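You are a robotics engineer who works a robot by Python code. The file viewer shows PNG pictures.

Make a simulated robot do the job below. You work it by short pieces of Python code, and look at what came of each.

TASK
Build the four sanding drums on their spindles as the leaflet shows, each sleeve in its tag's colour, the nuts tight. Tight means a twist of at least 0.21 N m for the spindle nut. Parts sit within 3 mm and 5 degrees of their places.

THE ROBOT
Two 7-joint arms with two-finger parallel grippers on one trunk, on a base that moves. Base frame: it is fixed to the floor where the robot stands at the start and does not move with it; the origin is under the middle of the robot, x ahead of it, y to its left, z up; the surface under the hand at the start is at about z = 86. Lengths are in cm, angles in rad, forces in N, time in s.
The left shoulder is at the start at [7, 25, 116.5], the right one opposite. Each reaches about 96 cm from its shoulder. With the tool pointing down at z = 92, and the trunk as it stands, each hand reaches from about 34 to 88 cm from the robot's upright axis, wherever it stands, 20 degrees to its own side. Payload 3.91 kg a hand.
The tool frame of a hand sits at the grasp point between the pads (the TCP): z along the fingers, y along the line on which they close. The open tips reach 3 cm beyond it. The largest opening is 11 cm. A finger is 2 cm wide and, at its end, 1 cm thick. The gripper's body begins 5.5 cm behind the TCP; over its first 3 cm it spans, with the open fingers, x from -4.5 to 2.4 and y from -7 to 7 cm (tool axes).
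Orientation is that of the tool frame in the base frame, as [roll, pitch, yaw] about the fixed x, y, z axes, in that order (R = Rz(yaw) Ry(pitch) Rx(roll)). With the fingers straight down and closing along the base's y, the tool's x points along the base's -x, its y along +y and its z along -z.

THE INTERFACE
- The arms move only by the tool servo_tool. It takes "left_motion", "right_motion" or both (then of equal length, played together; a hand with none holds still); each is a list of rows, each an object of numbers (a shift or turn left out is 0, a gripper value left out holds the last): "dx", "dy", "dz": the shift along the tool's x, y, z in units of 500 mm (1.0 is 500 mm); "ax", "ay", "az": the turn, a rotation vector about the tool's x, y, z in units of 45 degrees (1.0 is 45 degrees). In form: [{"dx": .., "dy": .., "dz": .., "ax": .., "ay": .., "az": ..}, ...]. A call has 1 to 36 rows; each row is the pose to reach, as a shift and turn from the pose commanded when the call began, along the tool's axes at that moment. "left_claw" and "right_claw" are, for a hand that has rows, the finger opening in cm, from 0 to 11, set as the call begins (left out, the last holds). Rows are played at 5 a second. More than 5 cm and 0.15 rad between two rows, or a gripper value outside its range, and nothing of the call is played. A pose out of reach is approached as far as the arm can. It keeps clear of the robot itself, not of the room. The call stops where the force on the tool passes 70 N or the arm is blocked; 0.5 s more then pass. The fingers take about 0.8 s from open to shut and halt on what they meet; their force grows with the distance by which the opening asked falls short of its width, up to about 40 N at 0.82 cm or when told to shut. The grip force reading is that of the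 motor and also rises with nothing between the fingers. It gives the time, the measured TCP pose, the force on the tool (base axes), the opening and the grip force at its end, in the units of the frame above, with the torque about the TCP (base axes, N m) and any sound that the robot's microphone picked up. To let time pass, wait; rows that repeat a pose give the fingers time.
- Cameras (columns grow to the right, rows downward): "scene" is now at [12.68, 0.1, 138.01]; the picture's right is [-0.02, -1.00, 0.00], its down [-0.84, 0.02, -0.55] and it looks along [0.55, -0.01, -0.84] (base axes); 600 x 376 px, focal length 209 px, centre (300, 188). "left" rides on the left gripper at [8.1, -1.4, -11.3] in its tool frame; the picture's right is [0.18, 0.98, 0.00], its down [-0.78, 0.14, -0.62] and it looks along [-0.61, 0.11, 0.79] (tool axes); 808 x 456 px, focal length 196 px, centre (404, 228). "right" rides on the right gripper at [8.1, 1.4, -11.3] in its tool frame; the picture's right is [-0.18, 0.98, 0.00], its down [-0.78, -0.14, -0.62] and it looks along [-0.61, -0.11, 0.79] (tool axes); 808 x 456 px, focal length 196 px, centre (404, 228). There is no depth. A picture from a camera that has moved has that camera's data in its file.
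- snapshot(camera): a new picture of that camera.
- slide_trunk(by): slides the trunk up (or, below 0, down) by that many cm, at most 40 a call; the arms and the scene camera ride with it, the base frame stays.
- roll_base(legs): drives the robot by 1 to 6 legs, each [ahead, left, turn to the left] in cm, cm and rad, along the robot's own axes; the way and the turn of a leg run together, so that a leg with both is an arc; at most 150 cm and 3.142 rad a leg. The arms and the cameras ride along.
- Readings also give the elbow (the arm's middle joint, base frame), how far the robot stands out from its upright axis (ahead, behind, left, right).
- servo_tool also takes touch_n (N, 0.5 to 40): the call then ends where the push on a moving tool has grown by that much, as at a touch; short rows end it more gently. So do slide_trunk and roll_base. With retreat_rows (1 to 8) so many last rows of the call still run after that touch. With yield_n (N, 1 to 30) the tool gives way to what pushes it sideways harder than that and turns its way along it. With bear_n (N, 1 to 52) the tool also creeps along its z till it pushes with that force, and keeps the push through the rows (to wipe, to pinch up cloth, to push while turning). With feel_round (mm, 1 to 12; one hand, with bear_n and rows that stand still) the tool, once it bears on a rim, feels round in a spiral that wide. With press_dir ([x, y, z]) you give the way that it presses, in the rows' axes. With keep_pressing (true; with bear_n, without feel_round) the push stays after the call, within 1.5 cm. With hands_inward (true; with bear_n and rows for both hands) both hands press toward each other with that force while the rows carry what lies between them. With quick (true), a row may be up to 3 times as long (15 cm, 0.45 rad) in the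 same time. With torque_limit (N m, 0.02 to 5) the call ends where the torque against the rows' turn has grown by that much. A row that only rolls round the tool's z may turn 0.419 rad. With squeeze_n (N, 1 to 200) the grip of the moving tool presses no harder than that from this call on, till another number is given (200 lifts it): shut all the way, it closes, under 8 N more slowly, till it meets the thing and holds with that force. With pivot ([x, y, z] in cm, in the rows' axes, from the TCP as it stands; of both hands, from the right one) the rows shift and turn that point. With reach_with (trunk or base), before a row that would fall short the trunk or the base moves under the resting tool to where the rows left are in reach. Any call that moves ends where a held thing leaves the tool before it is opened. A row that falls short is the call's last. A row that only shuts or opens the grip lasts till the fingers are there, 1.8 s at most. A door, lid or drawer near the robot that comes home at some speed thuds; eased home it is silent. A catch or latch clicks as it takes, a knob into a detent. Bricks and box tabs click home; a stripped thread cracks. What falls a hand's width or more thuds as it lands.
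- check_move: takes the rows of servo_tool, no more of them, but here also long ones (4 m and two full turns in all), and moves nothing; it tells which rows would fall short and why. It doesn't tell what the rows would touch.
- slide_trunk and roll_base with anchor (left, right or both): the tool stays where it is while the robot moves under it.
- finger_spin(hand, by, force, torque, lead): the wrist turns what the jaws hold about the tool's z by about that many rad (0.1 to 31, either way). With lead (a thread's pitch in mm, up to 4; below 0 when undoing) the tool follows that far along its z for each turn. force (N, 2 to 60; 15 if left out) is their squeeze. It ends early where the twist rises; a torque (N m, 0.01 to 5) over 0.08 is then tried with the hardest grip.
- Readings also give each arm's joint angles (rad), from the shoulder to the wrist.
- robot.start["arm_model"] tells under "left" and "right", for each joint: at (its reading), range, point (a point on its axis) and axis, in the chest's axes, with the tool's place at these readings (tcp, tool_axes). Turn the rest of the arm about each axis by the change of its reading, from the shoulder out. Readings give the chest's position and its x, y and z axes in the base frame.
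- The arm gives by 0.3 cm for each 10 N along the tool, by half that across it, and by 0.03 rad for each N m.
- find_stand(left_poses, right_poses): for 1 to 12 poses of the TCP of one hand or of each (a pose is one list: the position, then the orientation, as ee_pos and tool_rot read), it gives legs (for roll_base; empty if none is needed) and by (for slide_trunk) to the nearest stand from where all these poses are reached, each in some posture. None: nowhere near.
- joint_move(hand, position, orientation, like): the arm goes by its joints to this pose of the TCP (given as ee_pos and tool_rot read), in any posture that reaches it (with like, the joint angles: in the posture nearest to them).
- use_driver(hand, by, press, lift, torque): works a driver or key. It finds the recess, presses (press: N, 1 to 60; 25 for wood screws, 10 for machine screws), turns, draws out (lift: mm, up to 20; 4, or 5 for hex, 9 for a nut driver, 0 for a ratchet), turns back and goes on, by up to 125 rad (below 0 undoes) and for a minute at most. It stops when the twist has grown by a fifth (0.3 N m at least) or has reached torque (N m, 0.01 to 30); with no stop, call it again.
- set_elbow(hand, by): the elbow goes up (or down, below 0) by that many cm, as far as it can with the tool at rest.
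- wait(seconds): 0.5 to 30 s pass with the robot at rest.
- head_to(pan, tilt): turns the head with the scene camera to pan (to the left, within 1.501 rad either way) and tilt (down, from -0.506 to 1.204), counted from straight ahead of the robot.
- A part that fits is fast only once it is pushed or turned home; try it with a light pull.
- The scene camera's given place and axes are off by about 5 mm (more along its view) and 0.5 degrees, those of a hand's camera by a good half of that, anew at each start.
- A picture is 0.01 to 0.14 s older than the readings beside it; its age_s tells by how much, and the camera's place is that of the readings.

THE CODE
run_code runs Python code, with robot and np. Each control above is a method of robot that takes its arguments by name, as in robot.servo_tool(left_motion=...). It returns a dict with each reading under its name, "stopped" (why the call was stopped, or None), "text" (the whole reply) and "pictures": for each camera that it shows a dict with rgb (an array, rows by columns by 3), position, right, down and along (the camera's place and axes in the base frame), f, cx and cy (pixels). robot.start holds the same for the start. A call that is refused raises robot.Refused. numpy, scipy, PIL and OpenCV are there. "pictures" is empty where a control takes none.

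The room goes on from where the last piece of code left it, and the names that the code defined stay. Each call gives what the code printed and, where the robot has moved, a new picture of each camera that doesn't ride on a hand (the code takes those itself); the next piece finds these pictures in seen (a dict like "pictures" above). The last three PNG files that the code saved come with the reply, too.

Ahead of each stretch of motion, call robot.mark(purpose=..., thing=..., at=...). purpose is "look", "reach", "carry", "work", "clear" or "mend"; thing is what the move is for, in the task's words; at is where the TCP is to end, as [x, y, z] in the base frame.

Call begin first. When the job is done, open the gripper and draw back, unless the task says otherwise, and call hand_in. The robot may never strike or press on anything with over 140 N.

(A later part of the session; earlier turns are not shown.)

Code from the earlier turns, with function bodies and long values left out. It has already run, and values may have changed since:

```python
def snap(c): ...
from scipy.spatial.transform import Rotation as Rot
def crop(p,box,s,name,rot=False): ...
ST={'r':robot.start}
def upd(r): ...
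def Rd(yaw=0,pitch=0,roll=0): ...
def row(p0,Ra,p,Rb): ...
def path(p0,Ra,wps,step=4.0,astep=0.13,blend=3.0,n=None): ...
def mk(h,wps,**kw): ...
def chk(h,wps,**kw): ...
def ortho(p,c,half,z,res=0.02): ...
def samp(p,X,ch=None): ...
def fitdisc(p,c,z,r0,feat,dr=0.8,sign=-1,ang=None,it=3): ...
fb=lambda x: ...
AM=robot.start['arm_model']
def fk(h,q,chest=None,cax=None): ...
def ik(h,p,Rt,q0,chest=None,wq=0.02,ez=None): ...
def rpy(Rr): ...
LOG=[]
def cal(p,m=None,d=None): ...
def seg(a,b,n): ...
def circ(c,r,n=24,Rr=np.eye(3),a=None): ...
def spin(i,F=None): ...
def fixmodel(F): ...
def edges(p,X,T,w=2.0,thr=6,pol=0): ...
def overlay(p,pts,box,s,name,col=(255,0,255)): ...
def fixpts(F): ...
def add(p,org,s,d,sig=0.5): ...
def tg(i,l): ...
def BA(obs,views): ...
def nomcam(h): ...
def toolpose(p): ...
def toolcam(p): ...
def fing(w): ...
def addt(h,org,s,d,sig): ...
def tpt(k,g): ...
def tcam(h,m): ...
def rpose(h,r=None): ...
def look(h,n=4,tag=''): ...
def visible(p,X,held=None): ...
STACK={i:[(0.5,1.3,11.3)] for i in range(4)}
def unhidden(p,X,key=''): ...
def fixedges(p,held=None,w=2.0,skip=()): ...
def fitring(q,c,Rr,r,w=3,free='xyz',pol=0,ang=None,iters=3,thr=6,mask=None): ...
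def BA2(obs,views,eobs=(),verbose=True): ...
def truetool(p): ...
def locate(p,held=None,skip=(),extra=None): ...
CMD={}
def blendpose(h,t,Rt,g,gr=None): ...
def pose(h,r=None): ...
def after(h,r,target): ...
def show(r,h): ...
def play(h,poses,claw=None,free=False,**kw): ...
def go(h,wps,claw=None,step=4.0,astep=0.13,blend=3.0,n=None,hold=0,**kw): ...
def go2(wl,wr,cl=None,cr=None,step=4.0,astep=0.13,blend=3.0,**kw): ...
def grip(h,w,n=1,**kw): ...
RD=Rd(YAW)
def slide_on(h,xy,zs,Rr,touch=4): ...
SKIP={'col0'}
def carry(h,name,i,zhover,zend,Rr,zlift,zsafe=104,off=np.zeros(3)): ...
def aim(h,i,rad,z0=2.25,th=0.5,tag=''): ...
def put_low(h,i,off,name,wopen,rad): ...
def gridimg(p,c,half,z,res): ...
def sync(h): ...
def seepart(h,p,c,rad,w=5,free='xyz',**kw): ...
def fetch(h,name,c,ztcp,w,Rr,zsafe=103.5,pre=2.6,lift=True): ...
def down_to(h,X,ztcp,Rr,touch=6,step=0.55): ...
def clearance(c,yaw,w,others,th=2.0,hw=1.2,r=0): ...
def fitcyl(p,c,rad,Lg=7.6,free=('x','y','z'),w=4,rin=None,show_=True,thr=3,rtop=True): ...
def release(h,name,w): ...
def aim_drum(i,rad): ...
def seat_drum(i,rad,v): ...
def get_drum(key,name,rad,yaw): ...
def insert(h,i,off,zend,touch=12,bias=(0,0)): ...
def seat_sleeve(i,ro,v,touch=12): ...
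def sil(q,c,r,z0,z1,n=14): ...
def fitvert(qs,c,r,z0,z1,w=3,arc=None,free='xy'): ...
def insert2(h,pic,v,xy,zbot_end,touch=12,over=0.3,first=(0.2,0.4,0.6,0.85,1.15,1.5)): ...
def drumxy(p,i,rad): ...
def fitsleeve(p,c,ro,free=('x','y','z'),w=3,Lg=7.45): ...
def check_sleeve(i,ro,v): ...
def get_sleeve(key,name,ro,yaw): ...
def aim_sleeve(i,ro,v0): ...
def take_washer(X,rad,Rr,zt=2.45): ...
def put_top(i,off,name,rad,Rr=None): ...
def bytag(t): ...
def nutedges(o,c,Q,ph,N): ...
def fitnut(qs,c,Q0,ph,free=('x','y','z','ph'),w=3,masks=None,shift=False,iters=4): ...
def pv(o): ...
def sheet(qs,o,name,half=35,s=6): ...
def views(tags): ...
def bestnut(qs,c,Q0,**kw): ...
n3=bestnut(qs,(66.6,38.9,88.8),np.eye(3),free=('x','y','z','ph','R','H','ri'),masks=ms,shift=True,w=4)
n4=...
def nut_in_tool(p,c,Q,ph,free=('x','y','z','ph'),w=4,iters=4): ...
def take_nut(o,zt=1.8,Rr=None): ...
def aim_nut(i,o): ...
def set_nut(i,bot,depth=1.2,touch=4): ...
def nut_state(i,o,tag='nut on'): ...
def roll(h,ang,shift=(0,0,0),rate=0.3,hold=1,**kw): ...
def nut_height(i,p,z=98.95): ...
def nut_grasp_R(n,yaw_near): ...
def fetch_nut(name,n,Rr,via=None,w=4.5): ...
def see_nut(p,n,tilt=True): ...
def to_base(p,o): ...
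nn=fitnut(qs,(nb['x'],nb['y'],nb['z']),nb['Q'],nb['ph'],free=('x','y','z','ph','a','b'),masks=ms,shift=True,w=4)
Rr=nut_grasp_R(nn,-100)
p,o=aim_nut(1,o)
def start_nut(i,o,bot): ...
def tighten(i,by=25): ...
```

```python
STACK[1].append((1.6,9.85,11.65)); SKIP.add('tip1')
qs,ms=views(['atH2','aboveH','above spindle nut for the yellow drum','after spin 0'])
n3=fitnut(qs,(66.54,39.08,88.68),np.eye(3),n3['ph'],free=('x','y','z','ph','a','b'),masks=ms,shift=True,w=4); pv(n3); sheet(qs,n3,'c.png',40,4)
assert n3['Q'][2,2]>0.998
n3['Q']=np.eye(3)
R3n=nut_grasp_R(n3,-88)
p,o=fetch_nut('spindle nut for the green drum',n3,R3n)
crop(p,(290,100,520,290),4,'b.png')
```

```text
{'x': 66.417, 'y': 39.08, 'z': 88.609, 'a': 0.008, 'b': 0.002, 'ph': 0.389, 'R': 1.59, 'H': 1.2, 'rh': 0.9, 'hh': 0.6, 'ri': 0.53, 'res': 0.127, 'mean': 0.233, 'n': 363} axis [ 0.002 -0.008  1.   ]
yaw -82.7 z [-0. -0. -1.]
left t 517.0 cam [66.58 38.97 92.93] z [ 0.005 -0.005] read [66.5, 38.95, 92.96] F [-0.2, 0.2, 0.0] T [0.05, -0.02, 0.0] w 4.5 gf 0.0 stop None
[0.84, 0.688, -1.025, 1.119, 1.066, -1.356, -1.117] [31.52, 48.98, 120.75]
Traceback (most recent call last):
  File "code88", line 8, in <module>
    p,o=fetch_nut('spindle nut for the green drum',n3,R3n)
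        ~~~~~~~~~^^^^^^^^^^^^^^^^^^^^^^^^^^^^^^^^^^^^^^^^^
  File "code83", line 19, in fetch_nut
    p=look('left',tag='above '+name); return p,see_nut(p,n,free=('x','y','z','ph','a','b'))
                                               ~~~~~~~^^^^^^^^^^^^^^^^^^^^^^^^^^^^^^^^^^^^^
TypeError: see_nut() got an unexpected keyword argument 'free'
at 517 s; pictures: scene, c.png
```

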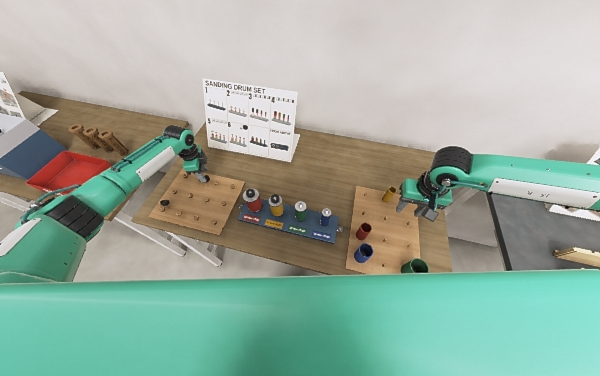

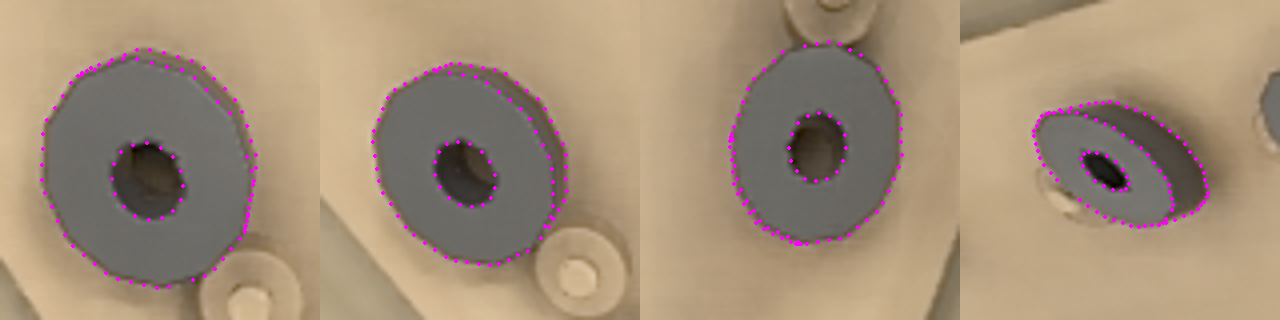

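```python
p=LOG[-1]; o=see_nut(p,n3,tilt=False)
assert abs(o['x'])<0.5 and abs(o['y'])<0.5 and o['mean']<0.26
o=take_nut(o,Rr=R3n)
r=carry('left','spindle nut onto the green spindle',2,99.7+o['z']+1.8,101,RD,97,zsafe=105,off=np.array([o['x'],0,0]))
cmd_hover=pose('left')[0]
p,o=aim_nut(2,o); print(cmd_hover)
```

```text
{'x': -0.012, 'y': -0.236, 'z': 4.378, 'a': 0.0, 'b': 0.0, 'ph': 0.355, 'R': 1.59, 'H': 1.2, 'rh': 0.9, 'hh': 0.6, 'ri': 0.53, 'res': 0.11, 'mean': 0.18, 'n': 94} axis [-0.006  0.004 -1.   ]
left t 518.8 cam [66.31 38.97 90.43] z [ 0.007 -0.005] read [66.3, 38.98, 90.43] F [0.2, 0.1, -0.7] T [-0.04, -0.04, -0.01] w 4.5 gf 0.0 stop None
{'x': -0.182, 'y': 0.138, 'z': 1.851, 'a': 0.0, 'b': 0.0, 'ph': 0.379, 'R': 1.59, 'H': 1.2, 'rh': 0.9, 'hh': 0.6, 'ri': 0.53, 'res': 0.123, 'mean': 0.222, 'n': 94} axis [-0.005  0.004 -1.   ]
left t 519.9 cam [66.41 38.97 90.38] z [0.002 0.004] read [66.44, 39.0, 90.36] F [0.4, -0.6, -0.3] T [0.04, 0.01, 0.02] w 3.02 gf 22.7 stop None
{'x': 0.059, 'y': 0.009, 'z': 1.822, 'a': 0.007, 'b': 0.0, 'ph': 0.382, 'R': 1.59, 'H': 1.2, 'rh': 0.9, 'hh': 0.6, 'ri': 0.53, 'res': 0.094, 'mean': 0.149, 'n': 64} axis [-0.012  0.003 -1.   ]
left t 526.0 cam [ 47.64  -1.4  103.44] z [ 0.002 -0.002] read [47.6, -1.36, 103.43] F [-0.1, -0.7, 0.3] T [-0.01, 0.01, 0.0] w 3.03 gf 22.5 stop None
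locate n 180 med 0.188 d [-0.0038  0.0982  0.0744  0.0019  0.0005  0.0001] tcp [ 47.77  -1.44 103.44] z [ 0.0004 -0.0012 -1.    ]
{'x': 0.062, 'y': -0.007, 'z': 1.845, 'a': -0.02, 'b': -0.027, 'ph': 0.408, 'R': 1.59, 'H': 1.2, 'rh': 0.9, 'hh': 0.6, 'ri': 0.53, 'res': 0.119, 'mean': 0.219, 'n': 66} axis [ 0.011 -0.021 -1.   ]
bot [0.043 0.031 3.644] spindle - hub [-0.295 -0.014 -0.864]
[ 47.53736879  -1.42109976 103.35149797]
at 526 s; pictures: scene, a.png, b.png
```

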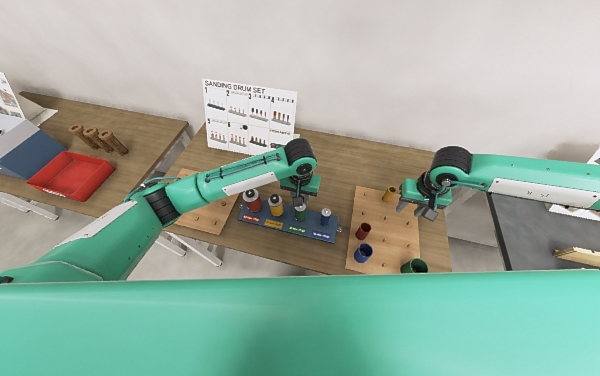

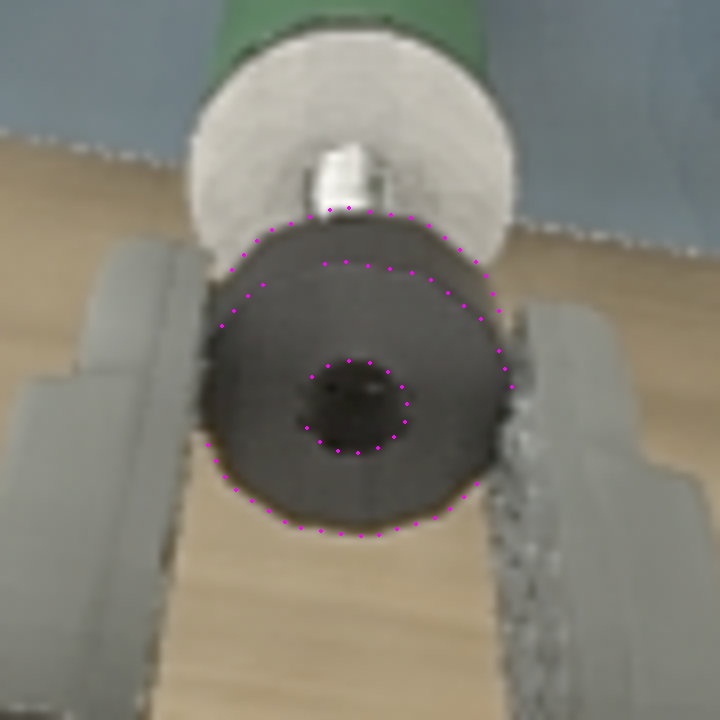

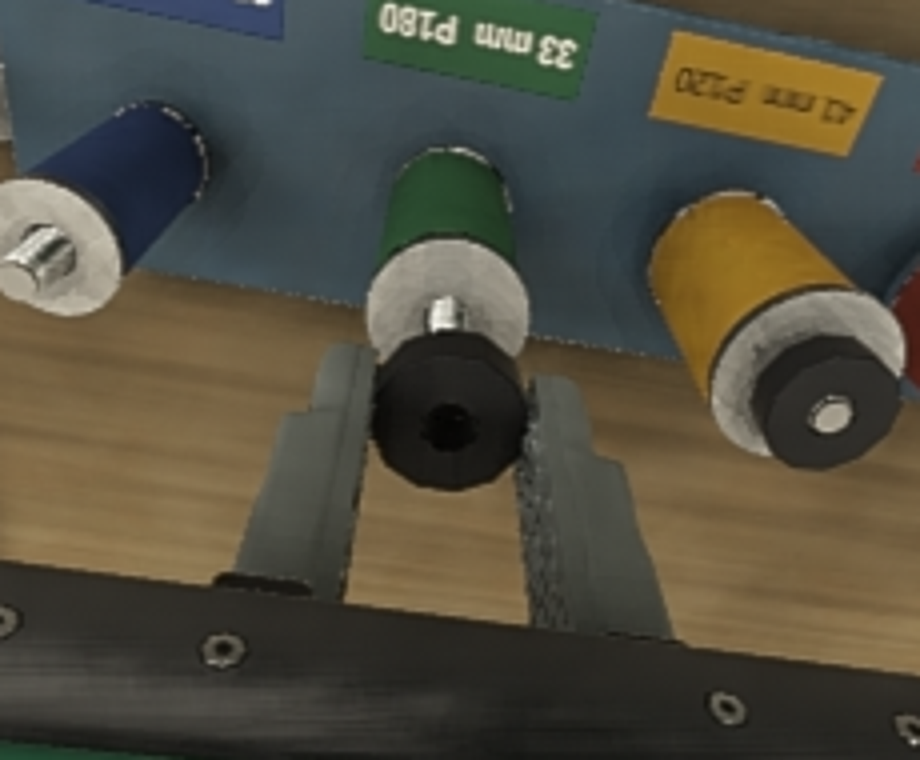

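```python
CMD['left']=(CMD['left'][0]-[0.05,0,0],CMD['left'][1])
r=start_nut(2,o,np.array([0.06,0.0,3.64]))
```

```text
left t 529.1 cam [ 47.42  -1.43 101.79] z [ 0.002 -0.002] read [47.39, -1.34, 101.8] F [2.7, -0.2, -0.7] T [0.0, -0.08, -0.04] w 3.03 gf 22.9 stop stopped in row 13 (left hand): the force on the tool changed by as much as was asked; the commanded pose now lies on the row's line, as far along as the tool got
    ["stopped in row 13 (left hand): the force on the tool changed by as much as was asked; the commanded pose now lies on the row's line, as far along as the tool got"]
locate n 172 med 0.188 d [ 0.08    0.0171  0.0116  0.     -0.0001  0.0005] tcp [ 47.49  -1.44 101.78] z [ 0.0028 -0.0015 -1.    ]
{'x': 0.066, 'y': -0.004, 'z': 1.841, 'a': 0.0, 'b': 0.0, 'ph': 0.403, 'R': 1.59, 'H': 1.2, 'rh': 0.9, 'hh': 0.6, 'ri': 0.53, 'res': 0.11, 'mean': 0.22, 'n': 67} axis [ 0.011 -0.021 -1.   ]
nut top [47.427 -1.425 99.934] hub bottom z 98.13 spindle [47.448 -1.414 87.294]
err [0.019 0.007]
left t 532.2 cam [ 47.11  -1.36 101.06] z [-0.002 -0.001] read [47.08, -1.38, 101.05] F [-4.1, 2.4, 6.7] T [0.02, 0.04, 0.07] w 3.03 gf 23.1 stop None
["left joints allow a turn about the tool's z of: [1.222, -5.236]"] [1.206, 0.3, -1.712, 1.759, 1.176, -1.401, -1.758]
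at 532 s; pictures: scene, a.png, b.png
```

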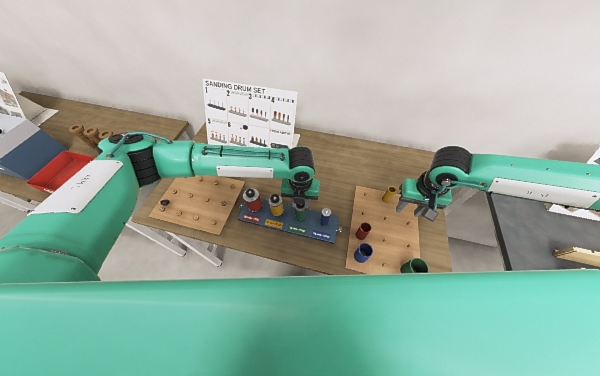

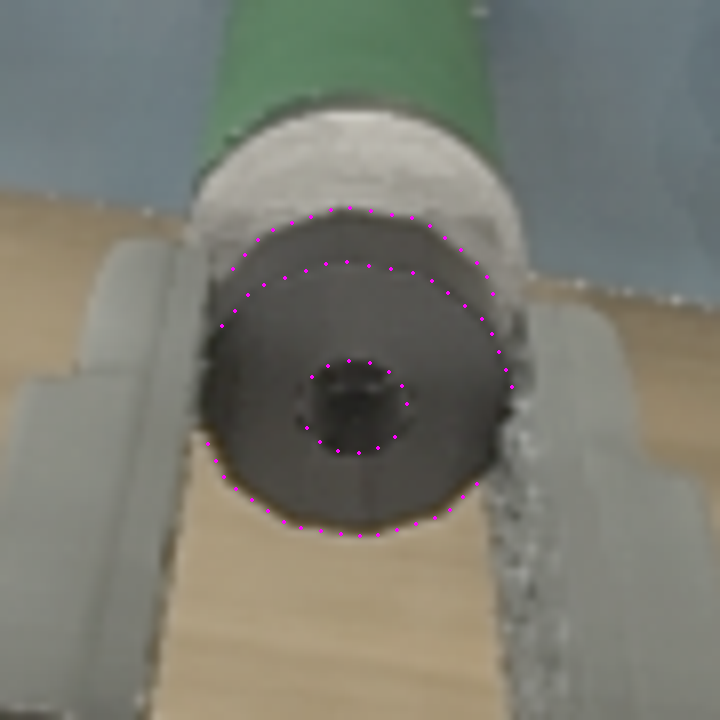

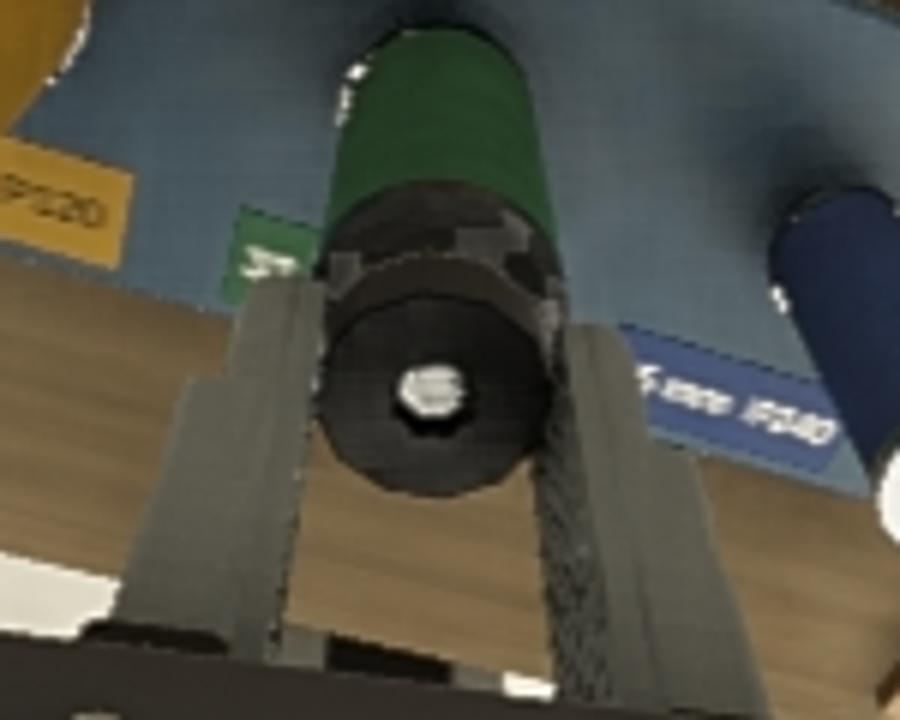

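```python
import inspect
r=tighten(2)
print(r['text'] if isinstance(r,dict) else r)
```

```text
time: 591.4
left_ee_pos: [47.38, -1.37, 100.79]
left_tool_rot: [-3.141, 0.009, -1.005]
left_mean force: [-0.15, -0.07, -0.21]
left_grip_width: 4.73
left_joint angles: [1.164, 0.302, -1.667, 1.754, 1.145, -1.442, -2.646]
left_elbow: [42.56, 34.94, 125.47]
fingers rolled: 16.581
strokes: 6
time: 629.1
left_ee_pos: [47.31, -1.34, 100.59]
left_tool_rot: [-3.14, 0.011, -0.395]
left_mean force: [-0.08, 0.02, -0.08]
left_grip_width: 4.82
left_joint angles: [1.082, 0.305, -1.574, 1.747, 1.089, -1.511, -2.079]
left_elbow: [40.99, 35.15, 123.17]
fingers rolled: 5.603
strokes: 4
stopped: the twist at the wrist rose to the torque asked for
time: 629.1
left_ee_pos: [47.31, -1.34, 100.59]
left_tool_rot: [-3.14, 0.011, -0.395]
left_contact_force: [0.8, -0.4, -0.2]
left_mean force: [-0.08, 0.02, -0.08]
left_torque: [-0.02, -0.05, -0.02]
left_grip_width: 4.82
left_gripper_force: 0.1
left_joint angles: [1.082, 0.305, -1.574, 1.747, 1.089, -1.511, -2.079]
left_elbow: [40.99, 35.15, 123.17]
right_ee_pos: [40.99, -33.9, 106.93]
right_tool_rot: [3.141, 0.004, 2.867]
right_contact_force: [0.1, -0.5, 1.0]
right_mean force: [-0.18, 0.05, -0.09]
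right_torque: [-0.02, 0.0, -0.02]
right_grip_width: 4.28
right_gripper_force: 0.0
right_joint angles: [1.435, 1.26, -1.897, 2.225, -1.902, 1.239, -1.841]
right_elbow: [20.52, -62.64, 138.81]
trunk travel left (down, up): [-84.7, 9.3]
robot x, y, heading: [-0.01, 0.14, -0.003]
stands out: [57.9, 29.0, 40.8, 70.4]
chest position: [0.39, -0.16, 141.15]
chest axes: [[1.0, 0.0, -0.0034], [0.0, 1.0, 0.0014], [0.0034, -0.0014, 1.0]]
head pan, tilt: [-0.023, 0.986]
fingers rolled: 5.603
strokes: 4
stopped: the twist at the wrist rose to the torque asked for
at 629 s; pictures: scene, b.png
```

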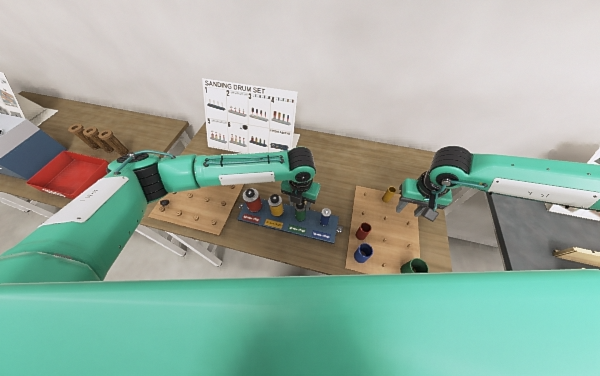

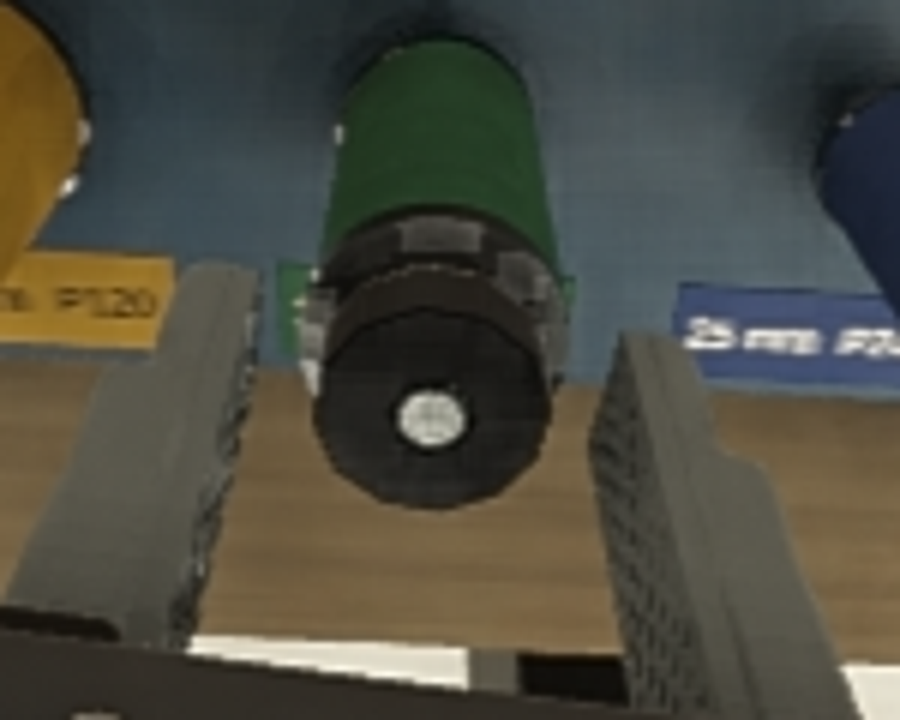

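```python
STACK[2].append((1.6,9.85,11.65)); SKIP.add('tip2')
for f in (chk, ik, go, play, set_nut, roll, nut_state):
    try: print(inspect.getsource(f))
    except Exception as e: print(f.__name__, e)
print(n4)
Rr=nut_grasp_R(n4,-4)
print(Rr.round(3))
c=np.array([n4['x'],n4['y'],n4['z']]); ax=-Rr[:,2]
print(c+ax*4.5,c+ax*1.8)
def pl(p,R): return [float(a) for a in p]+[float(a) for a in Rot.from_matrix(R).as_euler('xyz')]
print(robot.find_stand(left_poses=[pl(c+ax*1.8,Rr),pl(c+ax*7.5,Rr),pl(spin(3)*[1,1,0]+[0,0,101],RD)]))
```

```text
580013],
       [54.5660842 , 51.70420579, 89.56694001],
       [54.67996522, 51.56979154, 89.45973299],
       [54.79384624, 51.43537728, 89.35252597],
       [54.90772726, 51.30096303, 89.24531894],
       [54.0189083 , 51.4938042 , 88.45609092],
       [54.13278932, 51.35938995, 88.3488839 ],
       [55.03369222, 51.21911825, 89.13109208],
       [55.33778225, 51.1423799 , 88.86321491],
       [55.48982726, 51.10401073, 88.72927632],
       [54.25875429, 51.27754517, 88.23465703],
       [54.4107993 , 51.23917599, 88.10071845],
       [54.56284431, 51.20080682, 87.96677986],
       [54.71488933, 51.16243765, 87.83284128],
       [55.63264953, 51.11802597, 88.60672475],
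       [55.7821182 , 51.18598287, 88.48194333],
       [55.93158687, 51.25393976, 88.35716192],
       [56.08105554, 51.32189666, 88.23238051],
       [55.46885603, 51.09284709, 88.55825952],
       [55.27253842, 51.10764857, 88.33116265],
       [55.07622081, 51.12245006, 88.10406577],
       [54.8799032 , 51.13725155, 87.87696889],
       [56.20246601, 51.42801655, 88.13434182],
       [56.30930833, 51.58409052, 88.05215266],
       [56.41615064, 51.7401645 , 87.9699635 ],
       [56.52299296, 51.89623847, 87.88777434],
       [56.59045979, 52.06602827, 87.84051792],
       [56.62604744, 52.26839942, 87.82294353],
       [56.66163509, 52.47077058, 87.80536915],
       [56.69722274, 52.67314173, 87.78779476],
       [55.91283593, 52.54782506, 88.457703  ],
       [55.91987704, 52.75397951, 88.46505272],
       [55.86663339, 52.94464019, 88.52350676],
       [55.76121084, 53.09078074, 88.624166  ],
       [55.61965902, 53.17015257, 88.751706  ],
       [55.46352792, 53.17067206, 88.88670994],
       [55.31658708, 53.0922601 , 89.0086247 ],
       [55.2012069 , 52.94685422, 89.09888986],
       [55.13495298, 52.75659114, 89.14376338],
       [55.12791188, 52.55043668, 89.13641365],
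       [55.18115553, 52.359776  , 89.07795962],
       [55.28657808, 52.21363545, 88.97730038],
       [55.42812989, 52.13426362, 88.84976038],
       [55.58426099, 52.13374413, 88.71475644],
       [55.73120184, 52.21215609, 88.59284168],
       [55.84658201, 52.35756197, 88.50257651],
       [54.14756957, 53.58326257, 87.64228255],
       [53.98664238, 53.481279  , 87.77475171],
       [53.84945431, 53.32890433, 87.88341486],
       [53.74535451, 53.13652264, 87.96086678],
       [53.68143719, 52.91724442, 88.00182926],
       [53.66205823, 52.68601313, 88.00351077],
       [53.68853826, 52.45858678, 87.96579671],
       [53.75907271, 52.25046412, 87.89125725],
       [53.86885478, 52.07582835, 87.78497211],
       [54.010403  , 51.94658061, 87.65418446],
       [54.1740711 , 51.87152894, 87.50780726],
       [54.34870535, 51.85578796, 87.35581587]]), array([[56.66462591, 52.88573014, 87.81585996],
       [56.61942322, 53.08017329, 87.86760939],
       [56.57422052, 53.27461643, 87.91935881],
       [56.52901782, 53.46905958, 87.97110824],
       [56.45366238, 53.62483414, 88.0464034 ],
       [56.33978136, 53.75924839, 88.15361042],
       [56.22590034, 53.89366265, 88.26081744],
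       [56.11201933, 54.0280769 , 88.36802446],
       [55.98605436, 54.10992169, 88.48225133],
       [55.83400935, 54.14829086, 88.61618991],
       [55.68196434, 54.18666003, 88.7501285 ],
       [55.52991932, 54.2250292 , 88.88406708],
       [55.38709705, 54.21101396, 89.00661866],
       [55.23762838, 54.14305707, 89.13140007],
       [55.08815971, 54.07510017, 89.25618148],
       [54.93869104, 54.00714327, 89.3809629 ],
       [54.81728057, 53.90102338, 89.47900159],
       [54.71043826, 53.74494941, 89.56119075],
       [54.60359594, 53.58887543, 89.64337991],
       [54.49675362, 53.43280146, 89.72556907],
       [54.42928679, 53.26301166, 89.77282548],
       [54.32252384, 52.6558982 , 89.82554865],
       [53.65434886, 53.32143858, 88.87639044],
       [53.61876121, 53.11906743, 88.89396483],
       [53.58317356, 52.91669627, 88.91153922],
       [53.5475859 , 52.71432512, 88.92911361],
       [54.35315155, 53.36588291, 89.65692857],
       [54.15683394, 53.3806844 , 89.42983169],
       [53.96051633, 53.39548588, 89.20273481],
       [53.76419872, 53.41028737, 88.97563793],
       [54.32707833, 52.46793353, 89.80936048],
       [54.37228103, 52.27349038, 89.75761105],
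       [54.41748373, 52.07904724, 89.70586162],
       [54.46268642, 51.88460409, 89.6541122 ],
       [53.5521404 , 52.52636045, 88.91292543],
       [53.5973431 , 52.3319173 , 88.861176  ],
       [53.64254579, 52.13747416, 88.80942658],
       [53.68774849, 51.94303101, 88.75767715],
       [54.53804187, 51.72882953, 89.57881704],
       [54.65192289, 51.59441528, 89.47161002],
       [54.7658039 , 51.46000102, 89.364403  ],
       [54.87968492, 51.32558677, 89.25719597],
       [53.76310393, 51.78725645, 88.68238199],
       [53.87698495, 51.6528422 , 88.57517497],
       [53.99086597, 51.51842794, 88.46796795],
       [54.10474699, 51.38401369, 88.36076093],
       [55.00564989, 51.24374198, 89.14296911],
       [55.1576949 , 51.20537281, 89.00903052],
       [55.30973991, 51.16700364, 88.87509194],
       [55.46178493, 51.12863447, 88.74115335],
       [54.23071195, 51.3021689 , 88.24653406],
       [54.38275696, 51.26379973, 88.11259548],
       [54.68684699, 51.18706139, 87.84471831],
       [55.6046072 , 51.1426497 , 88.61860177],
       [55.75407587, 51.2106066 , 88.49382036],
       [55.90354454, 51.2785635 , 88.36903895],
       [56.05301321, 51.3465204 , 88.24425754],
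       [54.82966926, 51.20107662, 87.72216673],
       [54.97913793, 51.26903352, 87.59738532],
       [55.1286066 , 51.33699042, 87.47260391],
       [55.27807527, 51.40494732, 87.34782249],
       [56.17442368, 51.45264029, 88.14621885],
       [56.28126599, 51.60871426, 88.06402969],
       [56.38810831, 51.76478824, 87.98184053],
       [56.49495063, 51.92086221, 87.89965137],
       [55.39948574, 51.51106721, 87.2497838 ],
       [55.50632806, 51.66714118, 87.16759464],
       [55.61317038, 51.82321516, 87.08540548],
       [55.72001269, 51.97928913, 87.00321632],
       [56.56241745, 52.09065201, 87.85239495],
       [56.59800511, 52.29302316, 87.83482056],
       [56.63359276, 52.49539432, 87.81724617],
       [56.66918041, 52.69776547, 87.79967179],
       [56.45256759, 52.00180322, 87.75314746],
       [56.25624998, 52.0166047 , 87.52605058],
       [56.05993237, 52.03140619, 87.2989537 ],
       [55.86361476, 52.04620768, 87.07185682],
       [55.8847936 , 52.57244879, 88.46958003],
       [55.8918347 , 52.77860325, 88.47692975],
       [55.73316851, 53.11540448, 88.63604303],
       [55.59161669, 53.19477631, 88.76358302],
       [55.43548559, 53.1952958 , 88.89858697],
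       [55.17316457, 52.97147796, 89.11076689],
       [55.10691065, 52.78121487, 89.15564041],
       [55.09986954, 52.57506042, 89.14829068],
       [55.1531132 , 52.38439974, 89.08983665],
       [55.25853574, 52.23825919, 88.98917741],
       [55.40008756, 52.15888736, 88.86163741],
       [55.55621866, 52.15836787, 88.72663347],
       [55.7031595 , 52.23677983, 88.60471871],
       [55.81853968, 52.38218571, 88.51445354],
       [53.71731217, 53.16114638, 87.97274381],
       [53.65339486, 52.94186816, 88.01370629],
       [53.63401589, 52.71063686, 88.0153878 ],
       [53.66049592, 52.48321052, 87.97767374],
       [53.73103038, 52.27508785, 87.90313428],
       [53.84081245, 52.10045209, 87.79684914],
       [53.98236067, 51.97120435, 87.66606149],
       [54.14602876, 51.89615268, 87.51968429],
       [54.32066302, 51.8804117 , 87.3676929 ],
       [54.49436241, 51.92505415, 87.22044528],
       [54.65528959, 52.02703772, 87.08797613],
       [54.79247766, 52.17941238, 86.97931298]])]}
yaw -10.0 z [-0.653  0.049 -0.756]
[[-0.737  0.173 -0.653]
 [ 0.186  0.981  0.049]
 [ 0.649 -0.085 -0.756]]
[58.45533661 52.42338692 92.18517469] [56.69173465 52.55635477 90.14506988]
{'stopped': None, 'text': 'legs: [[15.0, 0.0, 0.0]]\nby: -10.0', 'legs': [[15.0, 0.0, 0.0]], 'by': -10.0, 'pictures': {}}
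at 629 s; pictures: scene
```

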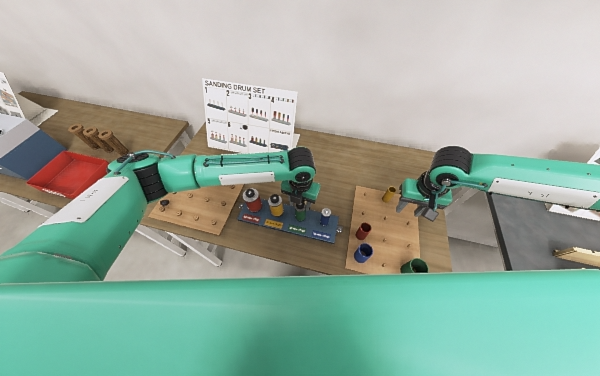

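```python
print({k:(np.round(v,3) if k in('x','y','z','Q','ph') else None) for k,v in n4.items()})
crop(snap('scene'),(130,170,260,250),8,'a.png')
```

```text
{'x': np.float64(55.516), 'y': np.float64(52.645), 'z': np.float64(88.785), 'a': None, 'b': None, 'ph': np.float64(0.273), 'R': None, 'H': None, 'rh': None, 'hh': None, 'ri': None, 'res': None, 'mean': None, 'n': None, 'Q': array([[ 0.735,  0.181,  0.653],
       [-0.197,  0.979, -0.049],
       [-0.648, -0.093,  0.756]]), 'pts': None}
at 629 s; pictures: a.png
```

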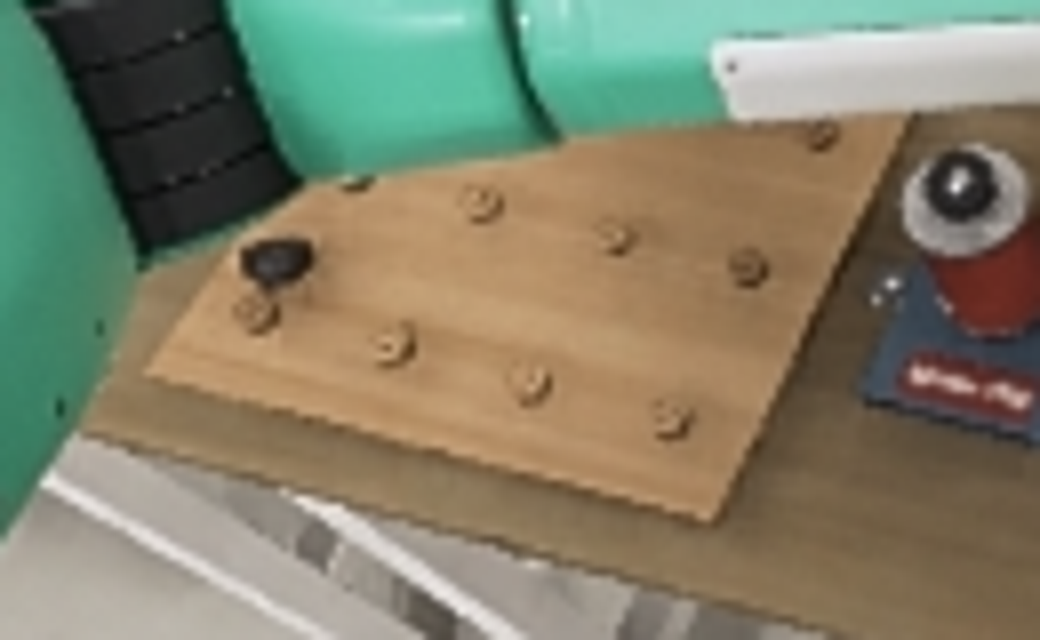

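```python
print(np.array(AM['left']['range']).round(2))
q0=np.array(r['left_joint angles'])
```

```text
[[-1.15  2.97]
 [-0.4   2.57]
 [-2.57  2.57]
 [ 0.03  2.51]
 [-2.86  2.86]
 [-2.01  2.01]
 [-3.    3.  ]]
at 629 s; pictures: none, as the robot has not moved
```

```python
q0=np.array(ST['r']['left_joint angles']); ch=np.array(ST['r']['chest position'])
c=np.array([n4['x'],n4['y'],n4['z']])
for yw in (-4,20,-40):
  Rr=nut_grasp_R(n4,yw); ax=-Rr[:,2]
  for dz in (0,-5,-8,-12,-16):
    out=[]
    for d in (7.5,4.5,1.8):
        q,e,el=ik('left',c+ax*d,Rr,np.array([0.8,0.5,-1.2,1.2,1.0,-1.5,-1.3]),chest=ch+[0,0,dz]); out.append((q.round(2).tolist(),round(e,2),el.round(0).tolist()))
    print(dz,out[0],out[2])
```

```text
yaw -10.0 z [-0.653  0.049 -0.756]
0 ([1.1, 0.4, -1.32, 0.11, 1.2, -1.8, -0.51], np.float64(0.84), [41.0, 38.0, 125.0]) ([1.02, 0.45, -1.37, 0.19, 1.29, -1.75, -0.46], np.float64(0.01), [39.0, 40.0, 122.0])
-5 ([1.2, 0.56, -1.7, 0.42, 1.59, -1.85, -0.35], np.float64(0.0), [40.0, 44.0, 123.0]) ([1.14, 0.65, -1.72, 0.6, 1.63, -1.77, -0.26], np.float64(0.0), [37.0, 47.0, 122.0])
-8 ([1.28, 0.63, -1.8, 0.56, 1.68, -1.87, -0.28], np.float64(0.0), [39.0, 46.0, 123.0]) ([1.21, 0.71, -1.78, 0.71, 1.68, -1.79, -0.21], np.float64(0.0), [36.0, 49.0, 122.0])
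-12 ([1.37, 0.68, -1.88, 0.68, 1.75, -1.89, -0.23], np.float64(0.0), [38.0, 48.0, 122.0]) ([1.31, 0.77, -1.85, 0.83, 1.73, -1.81, -0.16], np.float64(0.0), [36.0, 51.0, 121.0])
-16 ([1.47, 0.72, -1.95, 0.77, 1.8, -1.92, -0.2], np.float64(0.0), [38.0, 50.0, 121.0]) ([1.4, 0.81, -1.91, 0.92, 1.78, -1.85, -0.13], np.float64(0.0), [35.0, 52.0, 120.0])
yaw 13.1 z [-0.653  0.049 -0.756]
0 ([1.09, 0.39, -1.16, 0.11, 1.05, -1.81, 0.01], np.float64(0.83), [41.0, 38.0, 125.0]) ([1.02, 0.45, -1.37, 0.19, 1.29, -1.75, 0.06], np.float64(0.01), [39.0, 40.0, 122.0])
-5 ([1.2, 0.56, -1.7, 0.42, 1.59, -1.85, 0.17], np.float64(0.0), [40.0, 44.0, 123.0]) ([1.14, 0.65, -1.72, 0.6, 1.63, -1.77, 0.26], np.float64(0.0), [37.0, 47.0, 122.0])
-8 ([1.28, 0.63, -1.8, 0.56, 1.68, -1.87, 0.24], np.float64(0.0), [39.0, 46.0, 123.0]) ([1.21, 0.71, -1.78, 0.71, 1.68, -1.79, 0.32], np.float64(0.0), [36.0, 49.0, 122.0])
-12 ([1.37, 0.68, -1.88, 0.68, 1.75, -1.89, 0.29], np.float64(0.0), [38.0, 48.0, 122.0]) ([1.31, 0.77, -1.85, 0.83, 1.73, -1.81, 0.36], np.float64(0.0), [36.0, 51.0, 121.0])
-16 ([1.47, 0.72, -1.95, 0.77, 1.8, -1.92, 0.33], np.float64(0.0), [38.0, 50.0, 121.0]) ([1.4, 0.81, -1.91, 0.92, 1.78, -1.85, 0.4], np.float64(0.0), [35.0, 52.0, 120.0])
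yaw -34.4 z [-0.653  0.049 -0.756]
0 ([1.1, 0.4, -1.32, 0.11, 1.2, -1.8, -1.03], np.float64(0.84), [41.0, 38.0, 125.0]) ([1.02, 0.45, -1.37, 0.19, 1.29, -1.75, -0.99], np.float64(0.01), [39.0, 40.0, 122.0])
-5 ([1.2, 0.56, -1.7, 0.42, 1.59, -1.85, -0.87], np.float64(0.0), [40.0, 44.0, 123.0]) ([1.14, 0.65, -1.71, 0.6, 1.63, -1.77, -0.78], np.float64(0.0), [37.0, 47.0, 122.0])
-8 ([1.28, 0.63, -1.8, 0.56, 1.68, -1.87, -0.81], np.float64(0.0), [39.0, 46.0, 123.0]) ([1.21, 0.71, -1.78, 0.71, 1.68, -1.79, -0.73], np.float64(0.0), [36.0, 49.0, 122.0])
-12 ([1.37, 0.68, -1.88, 0.68, 1.75, -1.89, -0.76], np.float64(0.0), [38.0, 48.0, 122.0]) ([1.31, 0.77, -1.85, 0.83, 1.73, -1.81, -0.68], np.float64(0.0), [36.0, 51.0, 121.0])
-16 ([1.47, 0.72, -1.95, 0.77, 1.8, -1.92, -0.72], np.float64(0.0), [38.0, 50.0, 121.0]) ([1.4, 0.81, -1.91, 0.92, 1.78, -1.85, -0.65], np.float64(0.0), [35.0, 52.0, 120.0])
at 629 s; pictures: none, as the robot has not moved
```

```python
for nm in ('n1','n2','n3','n4'):
    if nm in globals():
        n=globals()[nm]
        try: print(nm,round(n['x'],2),round(n['y'],2),round(n['z'],2),n['Q'][:,2].round(3),{k:n[k] for k in ('R','H','rh','hh','ri') if k in n})
        except Exception as e: print(nm,e)
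for p in LOG:
    if p.get('tag') in ('at nut','nut gripped'):
        t,Rt=p['tcp'],p['R']; w=p['w']
        low=min((t+Rt@np.array([sx*1.0,sy*(w/2+1),3]))[2] for sx in(-1,1) for sy in(-1,1))
        print(p['tag'],t.round(2),Rt[:,2].round(2),w,round(low,2))
Rr=nut_grasp_R(n4,-4); t=c-Rr[:,2]*1.8
print(min((t+Rr@np.array([sx*1.0,sy*(4.5/2+1),3]))[2] for sx in(-1,1) for sy in(-1,1)))
```

```text
n1 59.56 28.6 88.51 [0. 0. 1.] {'R': 1.59, 'H': 1.2, 'rh': 0.9, 'hh': 0.6, 'ri': 0.53}
n2 64.4 32.3 88.65 [-0.025 -0.203  0.979] {'R': 1.59, 'H': 1.2, 'rh': 0.9, 'hh': 0.6, 'ri': 0.53}
n3 66.42 39.08 88.61 [0. 0. 1.] {'R': 1.59, 'H': 1.2, 'rh': 0.9, 'hh': 0.6, 'ri': 0.53}
n4 55.52 52.65 88.78 [ 0.653 -0.049  0.756] {'R': 1.573, 'H': 1.186, 'rh': 0.889, 'hh': 0.634, 'ri': 0.529}
at nut [59.59 28.59 90.16] [ 0. -0. -1.] 4.47 87.15
nut gripped [59.42 28.44 90.36] [-0.   -0.01 -1.  ] 3.04 87.34
at nut [63.97 31.8  90.6 ] [ 0.01  0.21 -0.98] 4.53 87.38
nut gripped [63.98 31.69 90.36] [ 0.01  0.21 -0.98] 3.02 87.15
at nut [66.32 38.95 90.42] [ 0.01 -0.01 -1.  ] 4.5 87.39
nut gripped [66.37 38.94 90.4 ] [ 0.  0. -1.] 3.02 87.39
yaw -10.0 z [-0.653  0.049 -0.756]
86.95125563606823
at 629 s; pictures: none, as the robot has not moved
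```

```python
p0,Ra=pose('left')
robot.mark(purpose='clear',thing='spindle nut on the green spindle',at=[float(p0[0]),float(p0[1]),104.5])
r=go('left',[((p0[0],p0[1],104.5),Ra)],step=1.6)
Rr=nut_grasp_R(n4,-4); c=np.array([n4['x'],n4['y'],n4['z']]); ax=-Rr[:,2]
robot.mark(purpose='reach',thing='fourth spindle nut',at=[float(a) for a in c+ax*1.95])
r=upd(robot.slide_trunk(by=-8,anchor='both')); print(r['stopped'],r['left_ee_pos'],r['right_ee_pos'],r['chest position'],r['left_elbow'],r['right_elbow'])
for h in ('left','right'): CMD[h]=sync(h)
p0,Ra=pose('left'); d=c[:2]-p0[:2]; u=d/np.linalg.norm(d); pre=c+ax*4.8
from scipy.spatial.transform import Slerp
Rh=Slerp([0,1],Rot.from_matrix([Ra,Rr]))(0.6).as_matrix()
Rq=Slerp([0,1],Rot.from_matrix([Ra,Rr]))(0.25).as_matrix()
wps=[((53,24,104.5),Rq),((58,42,102),Rh),(pre+ax*2.5,Rr),(pre,Rr)]
chk('left',wps)
```

```text
left t 630.2 cam [ 47.31  -1.32 104.41] z [-0.008  0.005] read [47.29, -1.28, 104.41] F [0.1, 0.0, 0.1] T [0.01, 0.01, -0.01] w 4.82 gf 0.1 stop None
yaw -10.0 z [-0.653  0.049 -0.756]
None [47.37, -1.42, 104.45] [40.95, -33.94, 106.96] [0.46, -0.17, 133.11] [43.42, 35.47, 120.52] [19.23, -63.04, 132.82]
left hand would fall short: row 1, 2, 3, 4 (row 1: joint 7 at its end (1 is at the shoulder); short by 5.7 cm and 0.175 rad; another posture of the arm reaches the last pose; with reach_with the robot looks for a place from which the rows are in reach)
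at 632 s; pictures: scene
```

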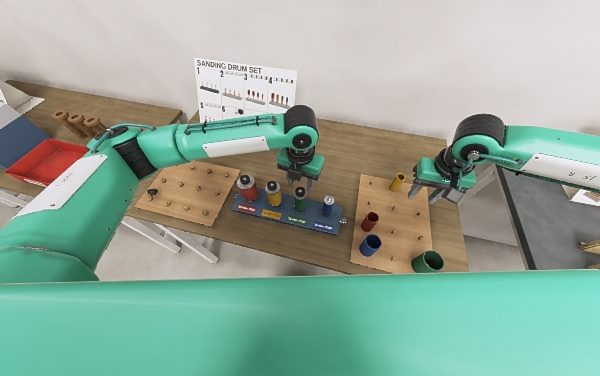

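```python
p0,Ra=pose('left')
Rv=Rd(-10)
# roll from Ra to Rv about the tool's z, the negative way
ang=Rot.from_matrix(Ra.T@Rv).as_rotvec()[2]; ang=ang-2*np.pi if ang>0 else ang; print(ang)
tl=Rot.from_matrix(Rr@Rv.T).as_rotvec()
def Rat(s,tt): return Rot.from_rotvec(tl*tt).as_matrix()@Ra@Rot.from_rotvec([0,0,ang*s]).as_matrix()
wps=[((50.5,12,104.8),Rat(0.25,0)),((54.5,25,104.8),Rat(0.5,0.1)),((58.5,38,103.5),Rat(0.78,0.45)),(pre+ax*3.5+[0,-2,0.5],Rat(1,0.95)),(pre,Rr)]
chk('left',wps)
ps=path(p0,Ra,wps,step=3.2,astep=0.135,blend=1.5); print(len(ps))
for p,Rb in ps[::3]+ps[-2:]: print(np.round(p,1),Rb[:,2].round(2),Rb[:,0].round(2))
```

```text
-3.362075942490449
left hand would fall short: row 4, 5 (row 4: joint 7 at its end (1 is at the shoulder); short by 8.2 cm and 3.089 rad; another posture of the arm reaches the last pose; with reach_with the robot looks for a place from which the rows are in reach)
29
[ 47.5  -0.6 104.5] [-0.01  0.   -1.  ] [ 0.94 -0.34 -0.01]
[ 49.    5.5 104.6] [-0.01  0.   -1.  ] [ 1.    0.03 -0.01]
[ 50.5  11.8 104.8] [-0.01  0.   -1.  ] [ 0.91  0.42 -0.01]
[ 52.3  17.9 104.8] [-0.04  0.01 -1.  ] [ 0.68  0.73 -0.02]
[ 54.2  24.  104.8] [-0.07  0.01 -1.  ] [ 0.34  0.94 -0.02]
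[ 55.9  29.5 104.3] [-0.16  0.04 -0.99] [-0.03  1.    0.05]
[ 57.5  34.9 103.8] [-0.27  0.04 -0.96] [-0.38  0.91  0.15]
[ 59.   40.5 101.9] [-0.39  0.05 -0.92] [-0.64  0.7   0.31]
[60.2 46.6 97.9] [-0.54  0.07 -0.84] [-0.75  0.4   0.52]
[59.2 51.9 93.1] [-0.65  0.05 -0.76] [-0.74  0.19  0.64]
[59.2 51.9 93.1] [-0.65  0.05 -0.76] [-0.74  0.19  0.64]
[58.7 52.4 92.4] [-0.65  0.05 -0.76] [-0.74  0.19  0.65]
at 632 s; pictures: scene
```

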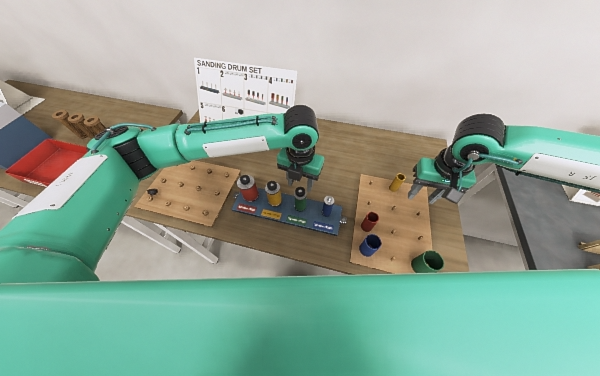

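```python
rows=[]; prev=np.zeros(3)
for p,Rb in ps:
    rw=row(p0,Ra,p,Rb); v=np.array([rw['ax'],rw['ay'],rw['az']])*np.pi/4; n_=np.linalg.norm(v)
    if n_>1e-6:
        v2=v*(1-2*np.pi/n_)
        if np.linalg.norm(v2-prev)<np.linalg.norm(v-prev): v=v2
    prev=v; rw.update(ax=float(v[0]/(np.pi/4)),ay=float(v[1]/(np.pi/4)),az=float(v[2]/(np.pi/4))); rows.append(rw)
V=np.array([[w['ax'],w['ay'],w['az']] for w in rows])*np.pi/4; print(np.linalg.norm(np.diff(V,axis=0),axis=1).round(3))
t=robot.check_move(left_motion=rows)['text']; print(t)
if 'short' not in t:
    r=upd(robot.servo_tool(left_motion=rows,left_claw=4.4)); after('left',r,ps[-1]); show(r,'left'); print(r['left_joint angles'],r['left_elbow'])
    p=look('left',tag='above nut 4'); crop(p,(290,100,520,290),4,'b.png'); o=see_nut(p,n4)
```

```text
[0.121 0.132 0.132 0.132 0.132 0.132 0.132 0.132 0.132 0.132 0.132 0.132 0.132 0.133 0.133 0.134 0.134 0.134 0.134 0.134 0.146 0.147 0.149 0.151 0.153 0.132
 0.03  0.011]
every row is in reach
left t 638.8 cam [58.75 52.39 92.36] z [-0.65  0.05] read [58.73, 52.42, 92.39] F [0.1, 1.0, -0.1] T [0.0, -0.03, -0.01] w 4.42 gf 0.0 stop None
[1.136, 0.698, -1.443, 0.693, 1.417, -1.923, -0.218] [36.06, 49.21, 120.15]
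{'x': 0.267, 'y': -0.035, 'z': 4.813, 'a': 0.0, 'b': 0.0, 'ph': 0.25, 'R': 1.59, 'H': 1.2, 'rh': 0.9, 'hh': 0.6, 'ri': 0.53, 'res': 0.177, 'mean': 0.191, 'n': 93} axis [-0.003  0.002 -1.   ]
{'x': 0.25, 'y': -0.035, 'z': 4.863, 'a': 0.003, 'b': -0.033, 'ph': 0.251, 'R': 1.59, 'H': 1.2, 'rh': 0.9, 'hh': 0.6, 'ri': 0.53, 'res': 0.099, 'mean': 0.148, 'n': 93} axis [ 0.03  -0.001 -1.   ]
at 639 s; pictures: scene, b.png, a.png
```

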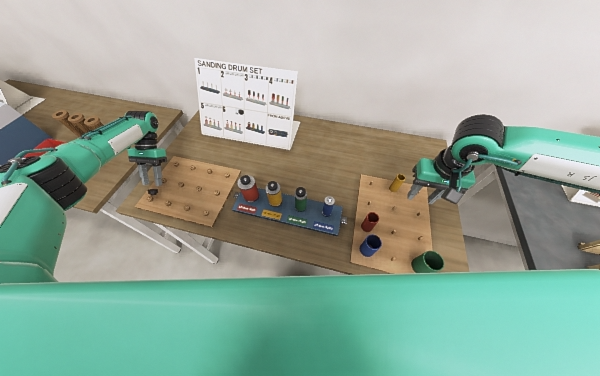

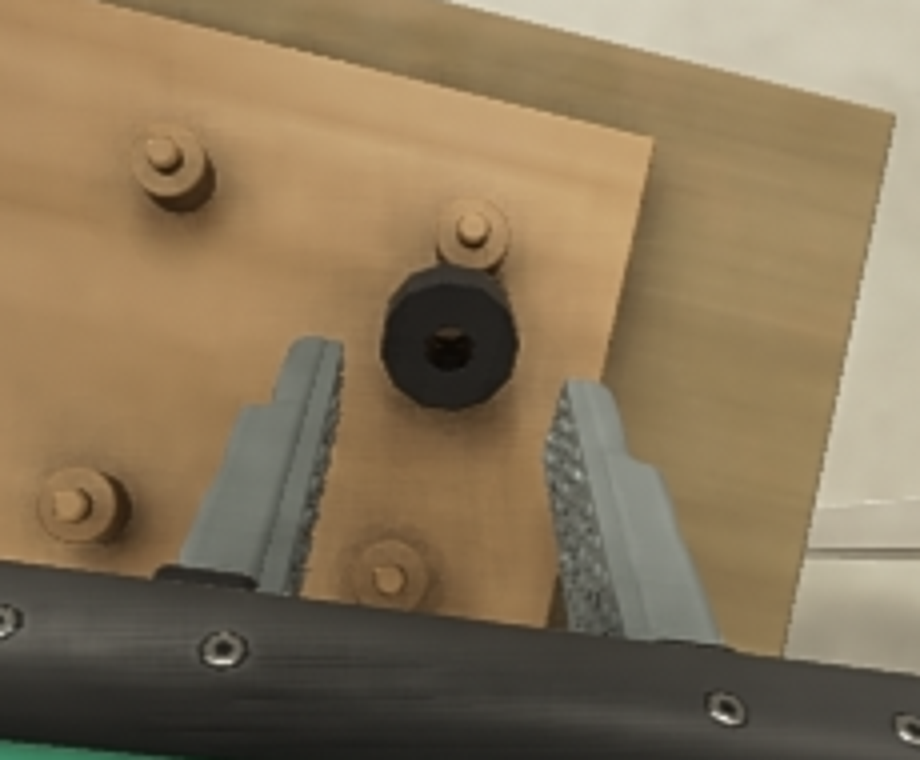

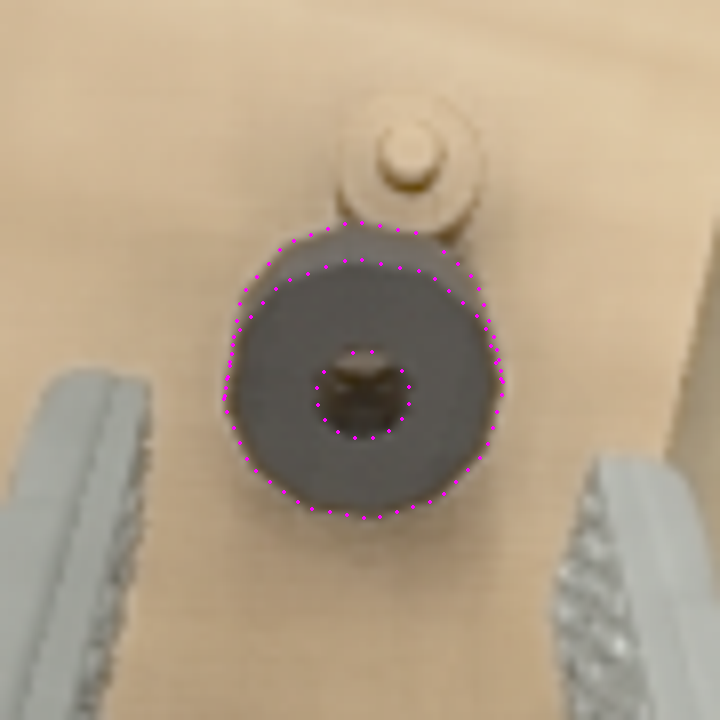

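```python
o=take_nut(o,zt=1.93,Rr=Rr)
print({k:round(float(o[k]),3) for k in 'xyz'},o['Q'][:,2].round(3)); crop(LOG[-1],(290,100,520,290),4,'b.png')
```

```text
left t 640.7 cam [56.64 52.49 90.2 ] z [-0.65  0.05] read [56.56, 52.5, 90.24] F [-0.1, 0.3, 0.5] T [0.02, -0.02, 0.01] w 4.42 gf 0.0 stop None
{'x': 0.085, 'y': 0.132, 'z': 1.888, 'a': 0.0, 'b': 0.0, 'ph': 0.256, 'R': 1.59, 'H': 1.2, 'rh': 0.9, 'hh': 0.6, 'ri': 0.53, 'res': 0.118, 'mean': 0.192, 'n': 90} axis [ 0.03  -0.001 -1.   ]
left t 641.5 cam [56.61 52.61 90.35] z [-0.654  0.05 ] read [56.62, 52.68, 90.35] F [-0.4, 0.2, 0.8] T [0.0, -0.01, 0.0] w 3.07 gf 16.6 stop None
{'x': -0.056, 'y': 0.002, 'z': 1.926, 'a': 0.003, 'b': 0.01, 'ph': 0.266, 'R': 1.59, 'H': 1.2, 'rh': 0.9, 'hh': 0.6, 'ri': 0.53, 'res': 0.116, 'mean': 0.16, 'n': 68} axis [ 0.02  -0.004 -1.   ]
{'x': -0.056, 'y': 0.002, 'z': 1.926} [ 0.02  -0.004 -1.   ]
at 642 s; pictures: scene, a.png, b.png
```

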